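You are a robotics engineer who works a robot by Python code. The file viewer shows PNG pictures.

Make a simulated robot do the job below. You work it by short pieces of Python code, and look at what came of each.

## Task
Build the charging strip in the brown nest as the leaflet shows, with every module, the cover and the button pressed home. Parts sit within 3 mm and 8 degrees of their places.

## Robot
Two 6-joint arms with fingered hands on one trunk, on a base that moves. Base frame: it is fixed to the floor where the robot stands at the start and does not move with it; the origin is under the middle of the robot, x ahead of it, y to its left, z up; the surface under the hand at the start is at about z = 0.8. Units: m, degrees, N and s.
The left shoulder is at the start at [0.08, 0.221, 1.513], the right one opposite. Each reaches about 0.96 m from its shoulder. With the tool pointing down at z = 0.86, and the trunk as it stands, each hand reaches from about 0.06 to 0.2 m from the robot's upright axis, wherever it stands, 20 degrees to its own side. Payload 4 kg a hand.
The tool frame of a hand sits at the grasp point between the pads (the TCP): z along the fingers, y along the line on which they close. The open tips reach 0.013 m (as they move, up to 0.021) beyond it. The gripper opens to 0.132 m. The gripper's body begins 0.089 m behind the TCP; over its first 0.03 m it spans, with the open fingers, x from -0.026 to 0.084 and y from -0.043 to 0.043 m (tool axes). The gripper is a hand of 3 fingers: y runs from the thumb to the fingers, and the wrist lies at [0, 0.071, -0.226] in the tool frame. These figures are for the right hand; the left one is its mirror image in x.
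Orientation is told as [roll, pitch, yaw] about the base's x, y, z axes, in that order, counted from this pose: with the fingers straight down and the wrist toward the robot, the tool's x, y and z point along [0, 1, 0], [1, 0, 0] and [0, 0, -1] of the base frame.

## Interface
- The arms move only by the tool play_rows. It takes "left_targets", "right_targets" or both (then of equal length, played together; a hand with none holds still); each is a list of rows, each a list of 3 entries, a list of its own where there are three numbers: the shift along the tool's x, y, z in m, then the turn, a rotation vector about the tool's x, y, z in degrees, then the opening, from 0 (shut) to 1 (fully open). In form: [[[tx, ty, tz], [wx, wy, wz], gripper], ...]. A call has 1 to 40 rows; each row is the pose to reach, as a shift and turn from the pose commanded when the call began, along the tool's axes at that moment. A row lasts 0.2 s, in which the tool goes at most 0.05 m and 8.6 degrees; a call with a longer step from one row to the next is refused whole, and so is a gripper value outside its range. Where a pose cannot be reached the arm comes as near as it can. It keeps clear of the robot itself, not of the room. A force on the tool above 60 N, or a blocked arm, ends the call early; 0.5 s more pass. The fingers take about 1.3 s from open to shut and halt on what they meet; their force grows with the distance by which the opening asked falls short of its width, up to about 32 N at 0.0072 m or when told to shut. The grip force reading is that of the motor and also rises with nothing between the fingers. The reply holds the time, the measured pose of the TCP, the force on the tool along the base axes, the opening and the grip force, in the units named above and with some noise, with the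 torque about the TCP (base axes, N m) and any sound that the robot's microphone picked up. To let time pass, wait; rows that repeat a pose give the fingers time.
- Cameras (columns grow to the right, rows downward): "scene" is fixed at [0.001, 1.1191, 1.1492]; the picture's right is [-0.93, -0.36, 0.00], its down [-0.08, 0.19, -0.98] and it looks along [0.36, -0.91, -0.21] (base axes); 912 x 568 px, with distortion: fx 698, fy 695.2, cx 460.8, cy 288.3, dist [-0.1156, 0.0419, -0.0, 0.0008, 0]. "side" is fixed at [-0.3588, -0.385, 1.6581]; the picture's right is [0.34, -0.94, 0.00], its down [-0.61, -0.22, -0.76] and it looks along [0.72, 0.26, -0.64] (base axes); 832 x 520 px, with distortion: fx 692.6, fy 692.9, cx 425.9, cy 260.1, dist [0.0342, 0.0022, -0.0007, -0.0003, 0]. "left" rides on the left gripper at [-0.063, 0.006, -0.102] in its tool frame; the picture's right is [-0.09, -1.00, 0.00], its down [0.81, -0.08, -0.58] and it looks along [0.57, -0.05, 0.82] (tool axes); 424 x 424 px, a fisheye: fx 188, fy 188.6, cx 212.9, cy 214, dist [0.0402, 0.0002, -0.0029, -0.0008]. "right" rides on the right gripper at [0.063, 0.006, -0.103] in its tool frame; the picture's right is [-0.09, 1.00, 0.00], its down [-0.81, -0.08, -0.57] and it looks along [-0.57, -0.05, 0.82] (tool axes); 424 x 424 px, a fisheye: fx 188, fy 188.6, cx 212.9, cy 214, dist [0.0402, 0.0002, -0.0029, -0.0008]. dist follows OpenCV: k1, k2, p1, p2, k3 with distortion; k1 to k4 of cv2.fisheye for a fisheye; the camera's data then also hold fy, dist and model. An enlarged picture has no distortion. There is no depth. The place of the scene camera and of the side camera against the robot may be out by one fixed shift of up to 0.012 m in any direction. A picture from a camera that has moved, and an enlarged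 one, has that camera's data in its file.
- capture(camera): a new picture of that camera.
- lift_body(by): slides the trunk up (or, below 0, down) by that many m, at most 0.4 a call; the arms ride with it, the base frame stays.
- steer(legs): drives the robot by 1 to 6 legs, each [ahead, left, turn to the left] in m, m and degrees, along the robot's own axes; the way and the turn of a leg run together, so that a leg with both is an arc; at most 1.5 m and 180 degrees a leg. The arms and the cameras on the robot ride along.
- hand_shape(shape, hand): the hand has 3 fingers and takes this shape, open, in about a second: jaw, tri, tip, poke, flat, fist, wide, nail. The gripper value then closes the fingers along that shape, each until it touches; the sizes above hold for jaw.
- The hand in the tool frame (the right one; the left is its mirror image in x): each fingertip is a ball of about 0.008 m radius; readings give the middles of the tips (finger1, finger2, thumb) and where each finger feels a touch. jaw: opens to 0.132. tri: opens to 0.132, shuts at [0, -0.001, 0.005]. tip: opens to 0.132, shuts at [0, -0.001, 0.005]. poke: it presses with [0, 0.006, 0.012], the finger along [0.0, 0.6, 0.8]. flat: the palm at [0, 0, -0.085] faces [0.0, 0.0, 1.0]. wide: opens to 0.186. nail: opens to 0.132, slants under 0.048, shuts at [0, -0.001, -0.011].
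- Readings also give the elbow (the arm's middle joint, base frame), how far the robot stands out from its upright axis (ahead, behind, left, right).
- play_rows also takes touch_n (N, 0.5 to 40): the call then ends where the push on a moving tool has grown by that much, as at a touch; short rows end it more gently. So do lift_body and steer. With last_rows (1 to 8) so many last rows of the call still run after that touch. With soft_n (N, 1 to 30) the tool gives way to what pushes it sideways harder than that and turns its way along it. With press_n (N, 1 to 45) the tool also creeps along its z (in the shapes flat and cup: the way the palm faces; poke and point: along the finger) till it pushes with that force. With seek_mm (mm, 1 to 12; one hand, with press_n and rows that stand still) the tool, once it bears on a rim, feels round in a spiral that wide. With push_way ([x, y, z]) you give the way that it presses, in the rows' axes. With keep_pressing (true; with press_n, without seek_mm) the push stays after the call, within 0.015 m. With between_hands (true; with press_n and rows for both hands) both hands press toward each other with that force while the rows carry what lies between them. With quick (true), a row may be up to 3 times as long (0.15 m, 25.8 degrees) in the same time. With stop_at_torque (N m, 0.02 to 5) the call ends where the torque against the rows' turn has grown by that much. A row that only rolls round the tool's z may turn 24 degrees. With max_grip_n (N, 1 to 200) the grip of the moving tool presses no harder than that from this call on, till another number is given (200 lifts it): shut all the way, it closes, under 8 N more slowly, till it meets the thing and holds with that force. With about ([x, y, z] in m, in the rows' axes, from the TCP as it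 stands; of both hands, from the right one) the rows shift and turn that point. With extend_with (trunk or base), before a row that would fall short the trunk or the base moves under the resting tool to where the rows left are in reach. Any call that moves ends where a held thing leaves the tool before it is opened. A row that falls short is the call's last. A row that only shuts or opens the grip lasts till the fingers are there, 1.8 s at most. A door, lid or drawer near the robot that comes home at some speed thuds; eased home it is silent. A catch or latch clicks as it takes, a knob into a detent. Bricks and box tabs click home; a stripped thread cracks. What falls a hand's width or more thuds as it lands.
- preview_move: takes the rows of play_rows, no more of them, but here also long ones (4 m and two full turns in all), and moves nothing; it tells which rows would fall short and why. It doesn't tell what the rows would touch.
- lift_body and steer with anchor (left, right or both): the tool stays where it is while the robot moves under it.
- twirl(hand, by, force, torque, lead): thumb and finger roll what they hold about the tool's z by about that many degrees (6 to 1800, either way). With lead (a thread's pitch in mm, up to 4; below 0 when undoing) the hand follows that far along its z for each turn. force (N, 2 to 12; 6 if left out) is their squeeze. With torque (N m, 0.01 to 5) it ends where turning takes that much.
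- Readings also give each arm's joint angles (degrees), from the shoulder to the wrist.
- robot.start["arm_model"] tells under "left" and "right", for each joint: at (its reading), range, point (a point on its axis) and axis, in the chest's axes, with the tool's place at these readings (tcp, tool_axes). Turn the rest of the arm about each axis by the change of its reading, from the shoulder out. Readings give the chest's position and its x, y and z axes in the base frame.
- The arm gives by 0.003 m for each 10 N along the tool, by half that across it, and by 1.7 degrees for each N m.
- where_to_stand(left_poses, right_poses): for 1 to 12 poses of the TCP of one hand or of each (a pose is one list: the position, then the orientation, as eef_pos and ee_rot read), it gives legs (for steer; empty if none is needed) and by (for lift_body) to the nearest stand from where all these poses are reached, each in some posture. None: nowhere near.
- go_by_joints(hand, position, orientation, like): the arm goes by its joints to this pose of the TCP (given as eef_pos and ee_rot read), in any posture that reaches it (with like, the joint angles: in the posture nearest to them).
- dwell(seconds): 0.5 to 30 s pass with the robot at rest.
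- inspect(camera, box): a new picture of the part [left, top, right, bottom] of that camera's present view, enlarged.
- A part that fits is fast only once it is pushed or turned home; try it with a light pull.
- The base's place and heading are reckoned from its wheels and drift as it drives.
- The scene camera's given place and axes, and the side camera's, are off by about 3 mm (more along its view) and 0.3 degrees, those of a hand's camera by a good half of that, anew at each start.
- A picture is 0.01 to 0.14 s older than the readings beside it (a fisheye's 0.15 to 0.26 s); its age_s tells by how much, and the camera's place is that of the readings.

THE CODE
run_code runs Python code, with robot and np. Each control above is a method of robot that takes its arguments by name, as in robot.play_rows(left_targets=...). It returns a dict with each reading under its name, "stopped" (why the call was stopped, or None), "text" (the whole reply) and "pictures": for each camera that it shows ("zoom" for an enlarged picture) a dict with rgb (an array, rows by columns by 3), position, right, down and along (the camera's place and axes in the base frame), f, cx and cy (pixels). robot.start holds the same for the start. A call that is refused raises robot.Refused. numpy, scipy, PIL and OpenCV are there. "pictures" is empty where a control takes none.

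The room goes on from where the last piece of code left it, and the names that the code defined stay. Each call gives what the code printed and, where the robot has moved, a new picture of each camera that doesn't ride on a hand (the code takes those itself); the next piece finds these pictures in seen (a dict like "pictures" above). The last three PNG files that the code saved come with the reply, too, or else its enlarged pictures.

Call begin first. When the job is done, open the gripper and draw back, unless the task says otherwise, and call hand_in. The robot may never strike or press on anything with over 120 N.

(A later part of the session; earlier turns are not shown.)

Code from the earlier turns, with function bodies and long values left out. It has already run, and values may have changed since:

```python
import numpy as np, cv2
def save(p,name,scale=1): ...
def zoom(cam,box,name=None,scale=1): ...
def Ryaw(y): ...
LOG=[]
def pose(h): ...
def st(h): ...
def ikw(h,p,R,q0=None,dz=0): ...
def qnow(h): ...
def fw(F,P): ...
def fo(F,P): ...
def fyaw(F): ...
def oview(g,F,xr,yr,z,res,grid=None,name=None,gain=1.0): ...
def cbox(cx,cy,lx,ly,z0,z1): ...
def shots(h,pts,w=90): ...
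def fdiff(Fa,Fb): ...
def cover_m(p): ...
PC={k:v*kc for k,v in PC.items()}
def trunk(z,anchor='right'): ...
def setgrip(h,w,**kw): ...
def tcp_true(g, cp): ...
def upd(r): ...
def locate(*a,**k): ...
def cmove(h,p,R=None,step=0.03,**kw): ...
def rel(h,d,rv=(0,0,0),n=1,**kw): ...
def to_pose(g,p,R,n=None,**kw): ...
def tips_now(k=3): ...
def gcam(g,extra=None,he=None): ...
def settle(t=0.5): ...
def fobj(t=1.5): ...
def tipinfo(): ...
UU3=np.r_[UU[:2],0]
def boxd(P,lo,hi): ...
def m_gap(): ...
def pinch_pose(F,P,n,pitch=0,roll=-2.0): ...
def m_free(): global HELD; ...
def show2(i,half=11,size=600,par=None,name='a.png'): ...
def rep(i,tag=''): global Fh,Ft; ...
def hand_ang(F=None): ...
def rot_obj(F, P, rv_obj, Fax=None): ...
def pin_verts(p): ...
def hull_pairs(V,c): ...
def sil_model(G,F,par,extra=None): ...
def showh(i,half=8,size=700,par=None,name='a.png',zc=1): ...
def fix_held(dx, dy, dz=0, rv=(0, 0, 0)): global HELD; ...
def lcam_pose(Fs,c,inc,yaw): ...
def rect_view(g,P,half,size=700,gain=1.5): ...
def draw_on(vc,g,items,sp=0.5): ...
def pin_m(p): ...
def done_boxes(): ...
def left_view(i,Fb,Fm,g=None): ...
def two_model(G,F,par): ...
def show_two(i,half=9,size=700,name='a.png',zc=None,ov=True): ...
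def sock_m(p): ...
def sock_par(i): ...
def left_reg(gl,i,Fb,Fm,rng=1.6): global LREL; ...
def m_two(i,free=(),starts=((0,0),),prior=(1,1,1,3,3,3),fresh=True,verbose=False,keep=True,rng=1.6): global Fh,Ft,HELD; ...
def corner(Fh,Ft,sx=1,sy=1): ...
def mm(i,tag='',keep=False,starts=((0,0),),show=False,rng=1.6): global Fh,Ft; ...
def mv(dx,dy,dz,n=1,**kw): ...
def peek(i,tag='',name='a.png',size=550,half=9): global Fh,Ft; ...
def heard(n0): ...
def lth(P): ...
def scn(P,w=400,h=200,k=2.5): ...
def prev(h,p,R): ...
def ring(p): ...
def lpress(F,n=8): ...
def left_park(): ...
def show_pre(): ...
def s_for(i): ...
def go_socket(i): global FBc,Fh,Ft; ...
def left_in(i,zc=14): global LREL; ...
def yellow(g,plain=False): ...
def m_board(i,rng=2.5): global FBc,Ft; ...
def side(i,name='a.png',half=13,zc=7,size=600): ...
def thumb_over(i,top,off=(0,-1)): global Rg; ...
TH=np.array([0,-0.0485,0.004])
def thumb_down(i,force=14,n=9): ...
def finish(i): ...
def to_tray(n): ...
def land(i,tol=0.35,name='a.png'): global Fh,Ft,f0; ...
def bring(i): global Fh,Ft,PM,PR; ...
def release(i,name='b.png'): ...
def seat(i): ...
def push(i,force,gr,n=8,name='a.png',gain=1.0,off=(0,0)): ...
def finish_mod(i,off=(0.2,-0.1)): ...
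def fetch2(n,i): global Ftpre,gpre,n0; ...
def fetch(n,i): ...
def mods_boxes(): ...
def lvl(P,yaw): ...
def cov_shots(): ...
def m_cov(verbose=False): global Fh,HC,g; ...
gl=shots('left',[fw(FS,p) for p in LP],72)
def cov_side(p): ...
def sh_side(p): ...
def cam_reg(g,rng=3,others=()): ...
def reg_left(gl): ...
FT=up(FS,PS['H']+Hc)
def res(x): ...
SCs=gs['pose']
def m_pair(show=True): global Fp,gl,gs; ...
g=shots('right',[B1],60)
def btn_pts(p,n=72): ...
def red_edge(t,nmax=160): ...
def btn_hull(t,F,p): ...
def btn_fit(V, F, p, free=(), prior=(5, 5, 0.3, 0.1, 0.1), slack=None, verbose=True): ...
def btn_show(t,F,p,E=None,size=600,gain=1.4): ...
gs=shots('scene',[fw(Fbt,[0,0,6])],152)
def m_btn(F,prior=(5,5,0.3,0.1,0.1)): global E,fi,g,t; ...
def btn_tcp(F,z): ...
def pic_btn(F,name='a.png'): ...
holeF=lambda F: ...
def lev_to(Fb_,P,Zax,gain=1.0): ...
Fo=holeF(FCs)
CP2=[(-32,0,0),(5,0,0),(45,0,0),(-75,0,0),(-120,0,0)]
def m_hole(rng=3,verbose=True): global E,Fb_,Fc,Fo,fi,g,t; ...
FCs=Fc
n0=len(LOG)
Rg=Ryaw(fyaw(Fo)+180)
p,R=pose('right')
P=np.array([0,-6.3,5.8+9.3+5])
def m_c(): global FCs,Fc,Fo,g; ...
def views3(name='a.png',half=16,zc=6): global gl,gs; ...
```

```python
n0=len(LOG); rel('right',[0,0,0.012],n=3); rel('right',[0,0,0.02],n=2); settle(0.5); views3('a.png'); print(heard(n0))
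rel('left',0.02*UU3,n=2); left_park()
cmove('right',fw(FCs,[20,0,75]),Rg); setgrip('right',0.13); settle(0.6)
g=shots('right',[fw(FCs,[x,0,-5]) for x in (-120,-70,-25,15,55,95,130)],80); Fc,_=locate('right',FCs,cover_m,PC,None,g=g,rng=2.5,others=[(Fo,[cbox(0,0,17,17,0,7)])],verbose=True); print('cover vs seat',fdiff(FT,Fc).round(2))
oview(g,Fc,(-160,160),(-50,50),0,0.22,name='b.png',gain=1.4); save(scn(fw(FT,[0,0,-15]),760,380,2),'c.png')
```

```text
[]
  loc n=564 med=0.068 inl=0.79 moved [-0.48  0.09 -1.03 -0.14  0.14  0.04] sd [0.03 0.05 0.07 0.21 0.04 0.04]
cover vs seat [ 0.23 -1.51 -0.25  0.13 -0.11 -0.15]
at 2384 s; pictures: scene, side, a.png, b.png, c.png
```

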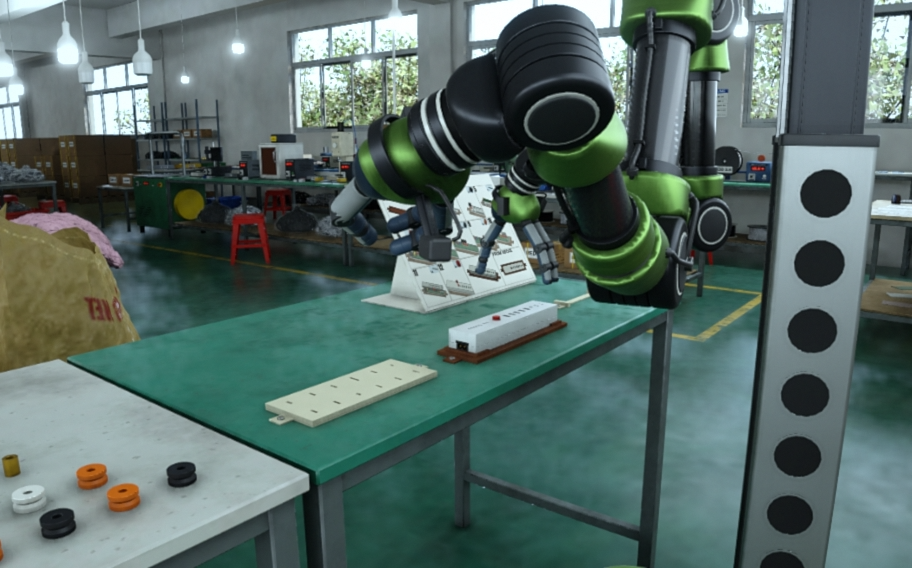

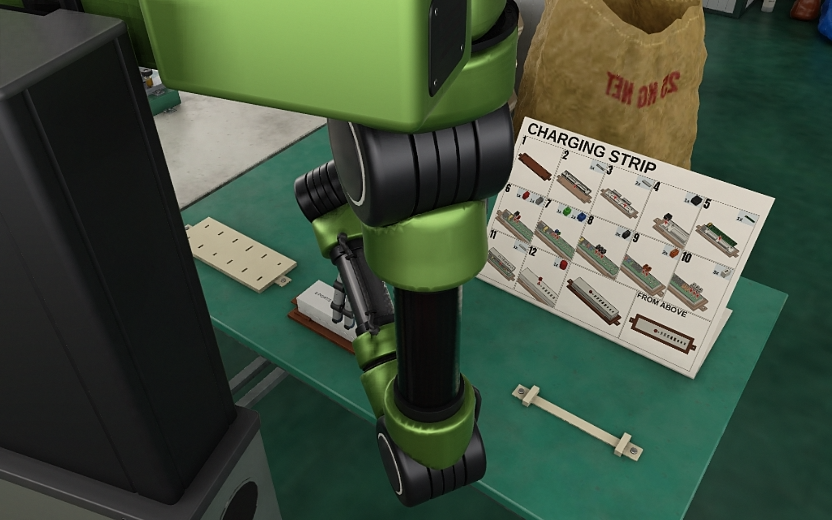

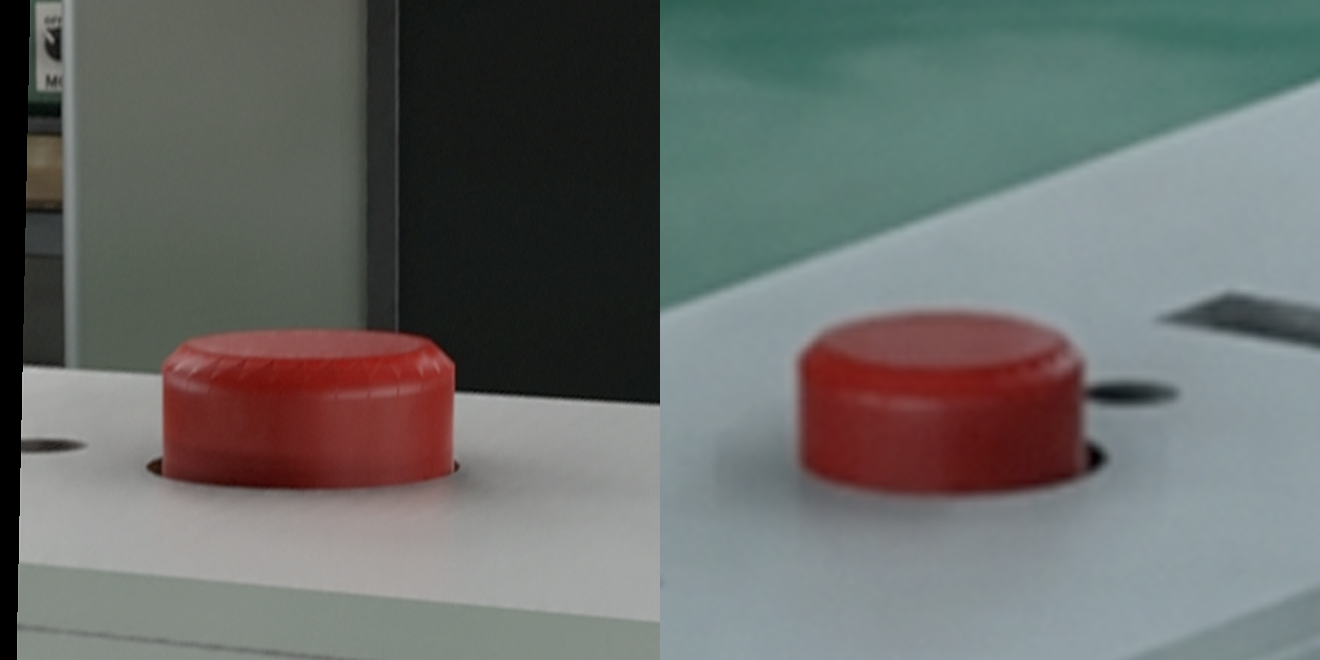

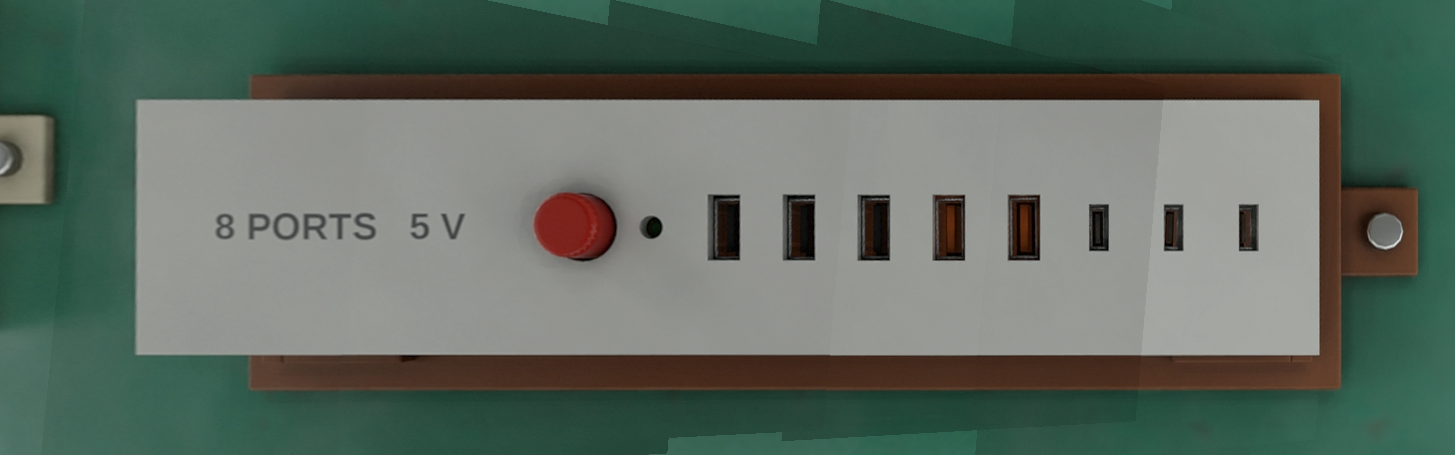

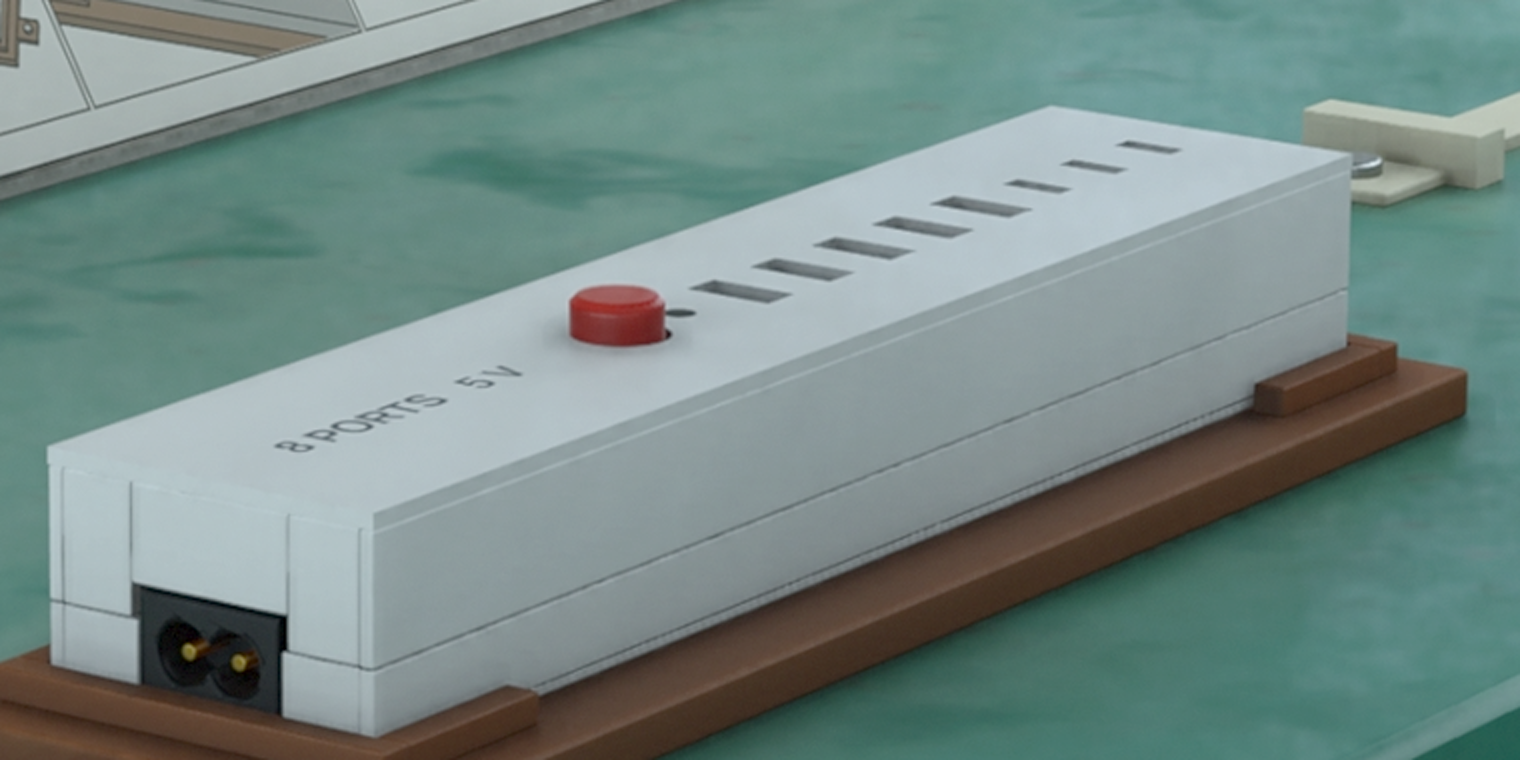

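```python
trunk(1.587,None); setgrip('left',0.132); setgrip('right',0.132)
p,R=pose('right'); q,e=ikw('right',p+np.array([-0.0,0.12,0.0]),R,qnow('right')); 
r=upd(robot.steer(legs=[[-0.12,0,0]])); print(r['stopped']); upd(robot.dwell(seconds=2)); st('right'); st('left')
save(zoom('side',[460,110,790,390])['rgb'],'a.png',1.5); save(scn(fw(FT,[0,0,-15]),760,380,2),'b.png'); print(heard(n0))
```

```text
None
right [ 0.2343 -0.0445  1.1329] [-0.1, -0.3, 163.7] F [-1.2, -0.3, 0.4] M [-0.01, -0.01, -0.02] op 0.1316 gf 0.1 q [-43.2, -9.8, 0.0, 132.0, -33.5, -97.4, -132.8] ch [-0.1182, 0.0054, 1.5844]
left [0.1799 0.5561 1.277 ] [55.5, 2.3, -139.6] F [-0.7, -0.3, 0.6] M [-0.01, 0.01, 0.0] op 0.1315 gf 0.0 q [85.3, 14.2, 0.0, 112.3, -110.8, 102.6, 8.9] ch [-0.1182, 0.0054, 1.5844]
[]
at 2394 s; pictures: scene, side, a.png, b.png
```

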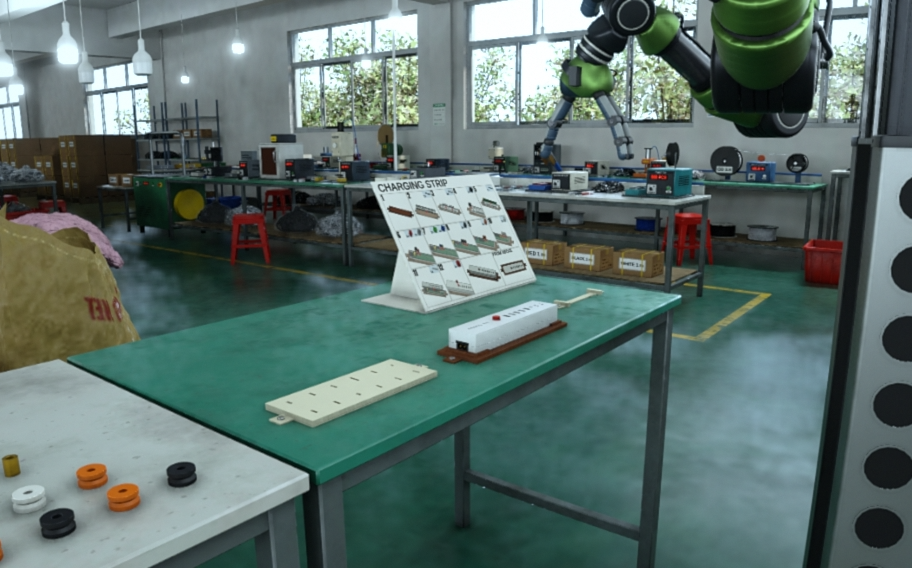

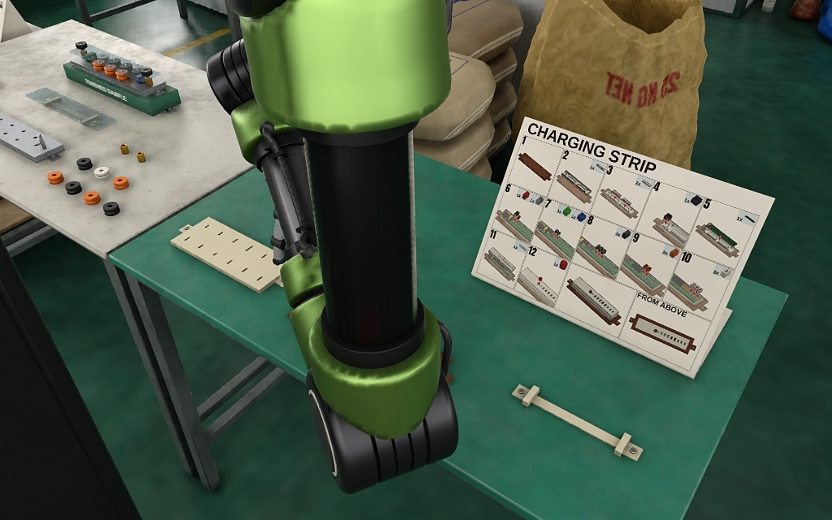

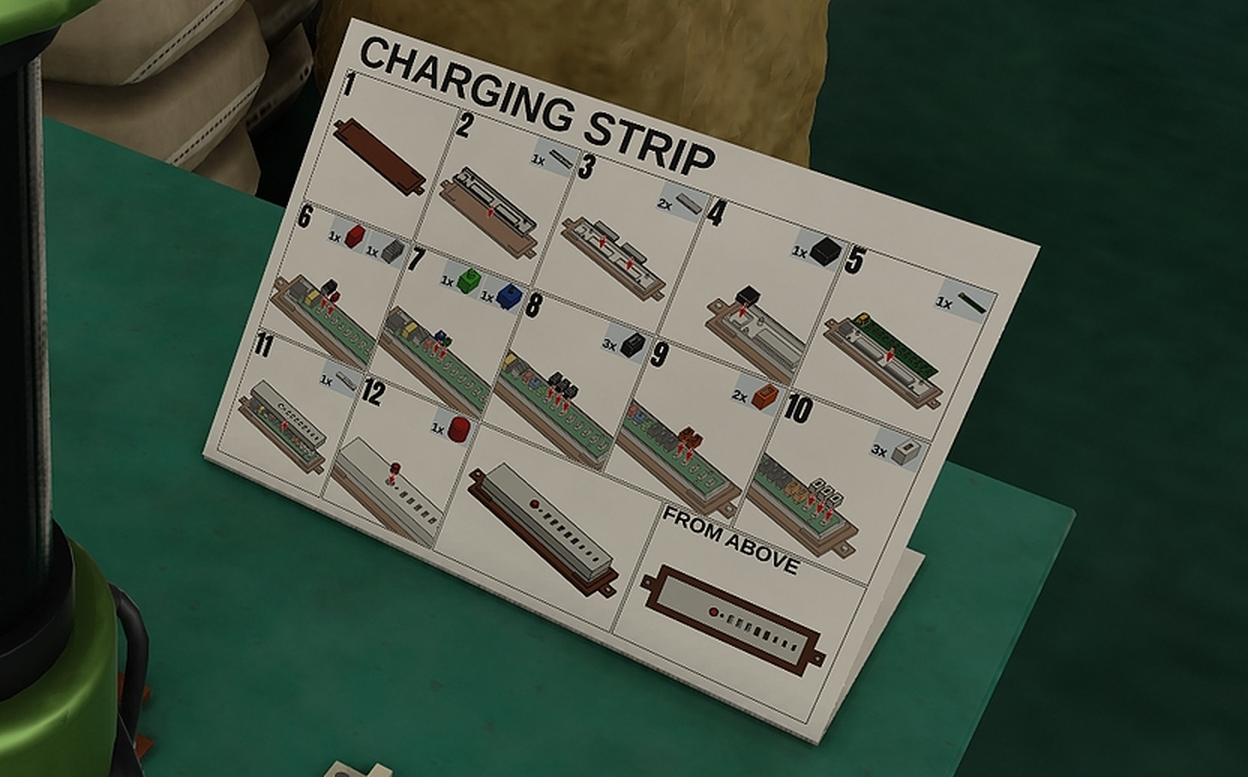

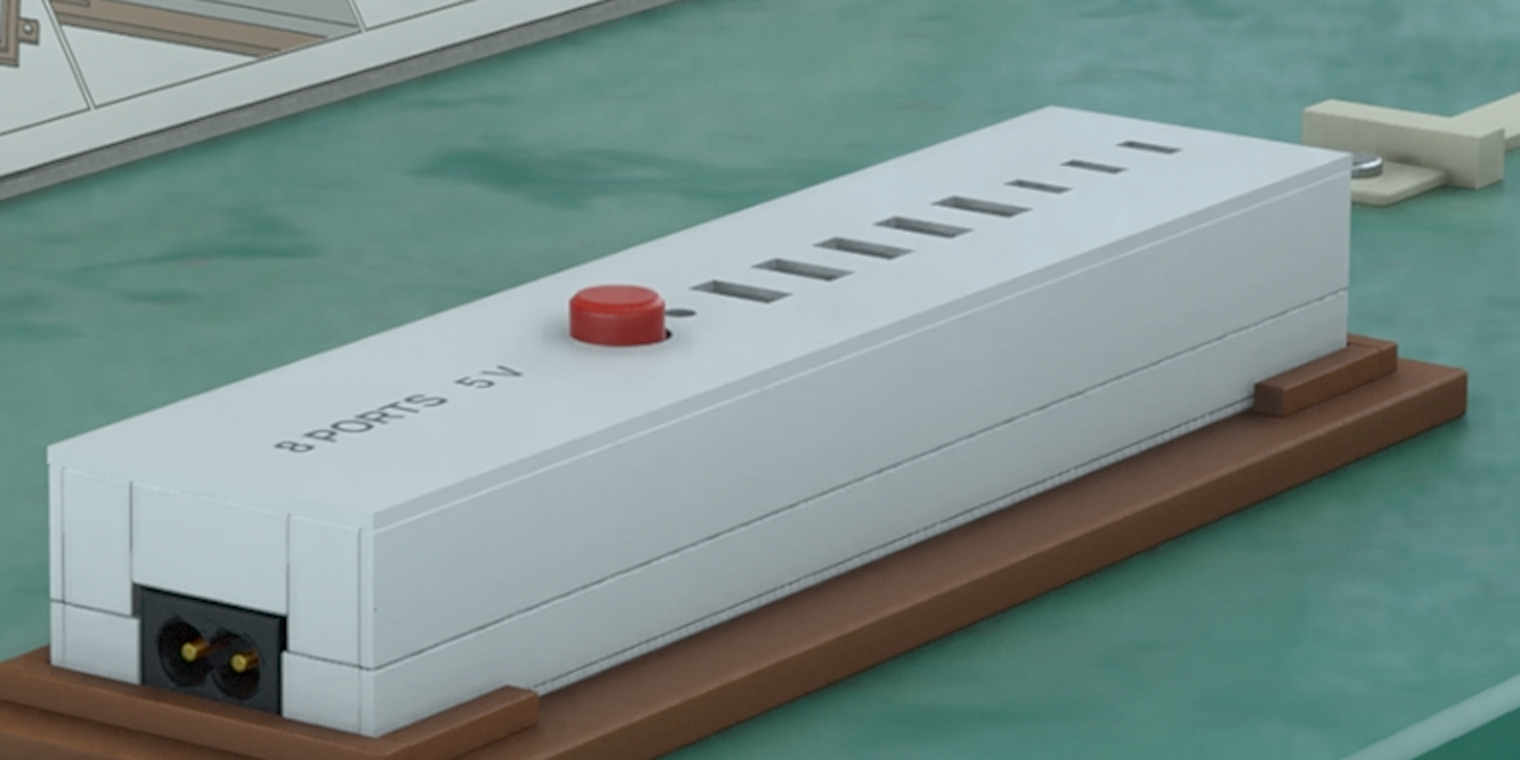

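Request:
hand_in()

```text
Handed in.
```

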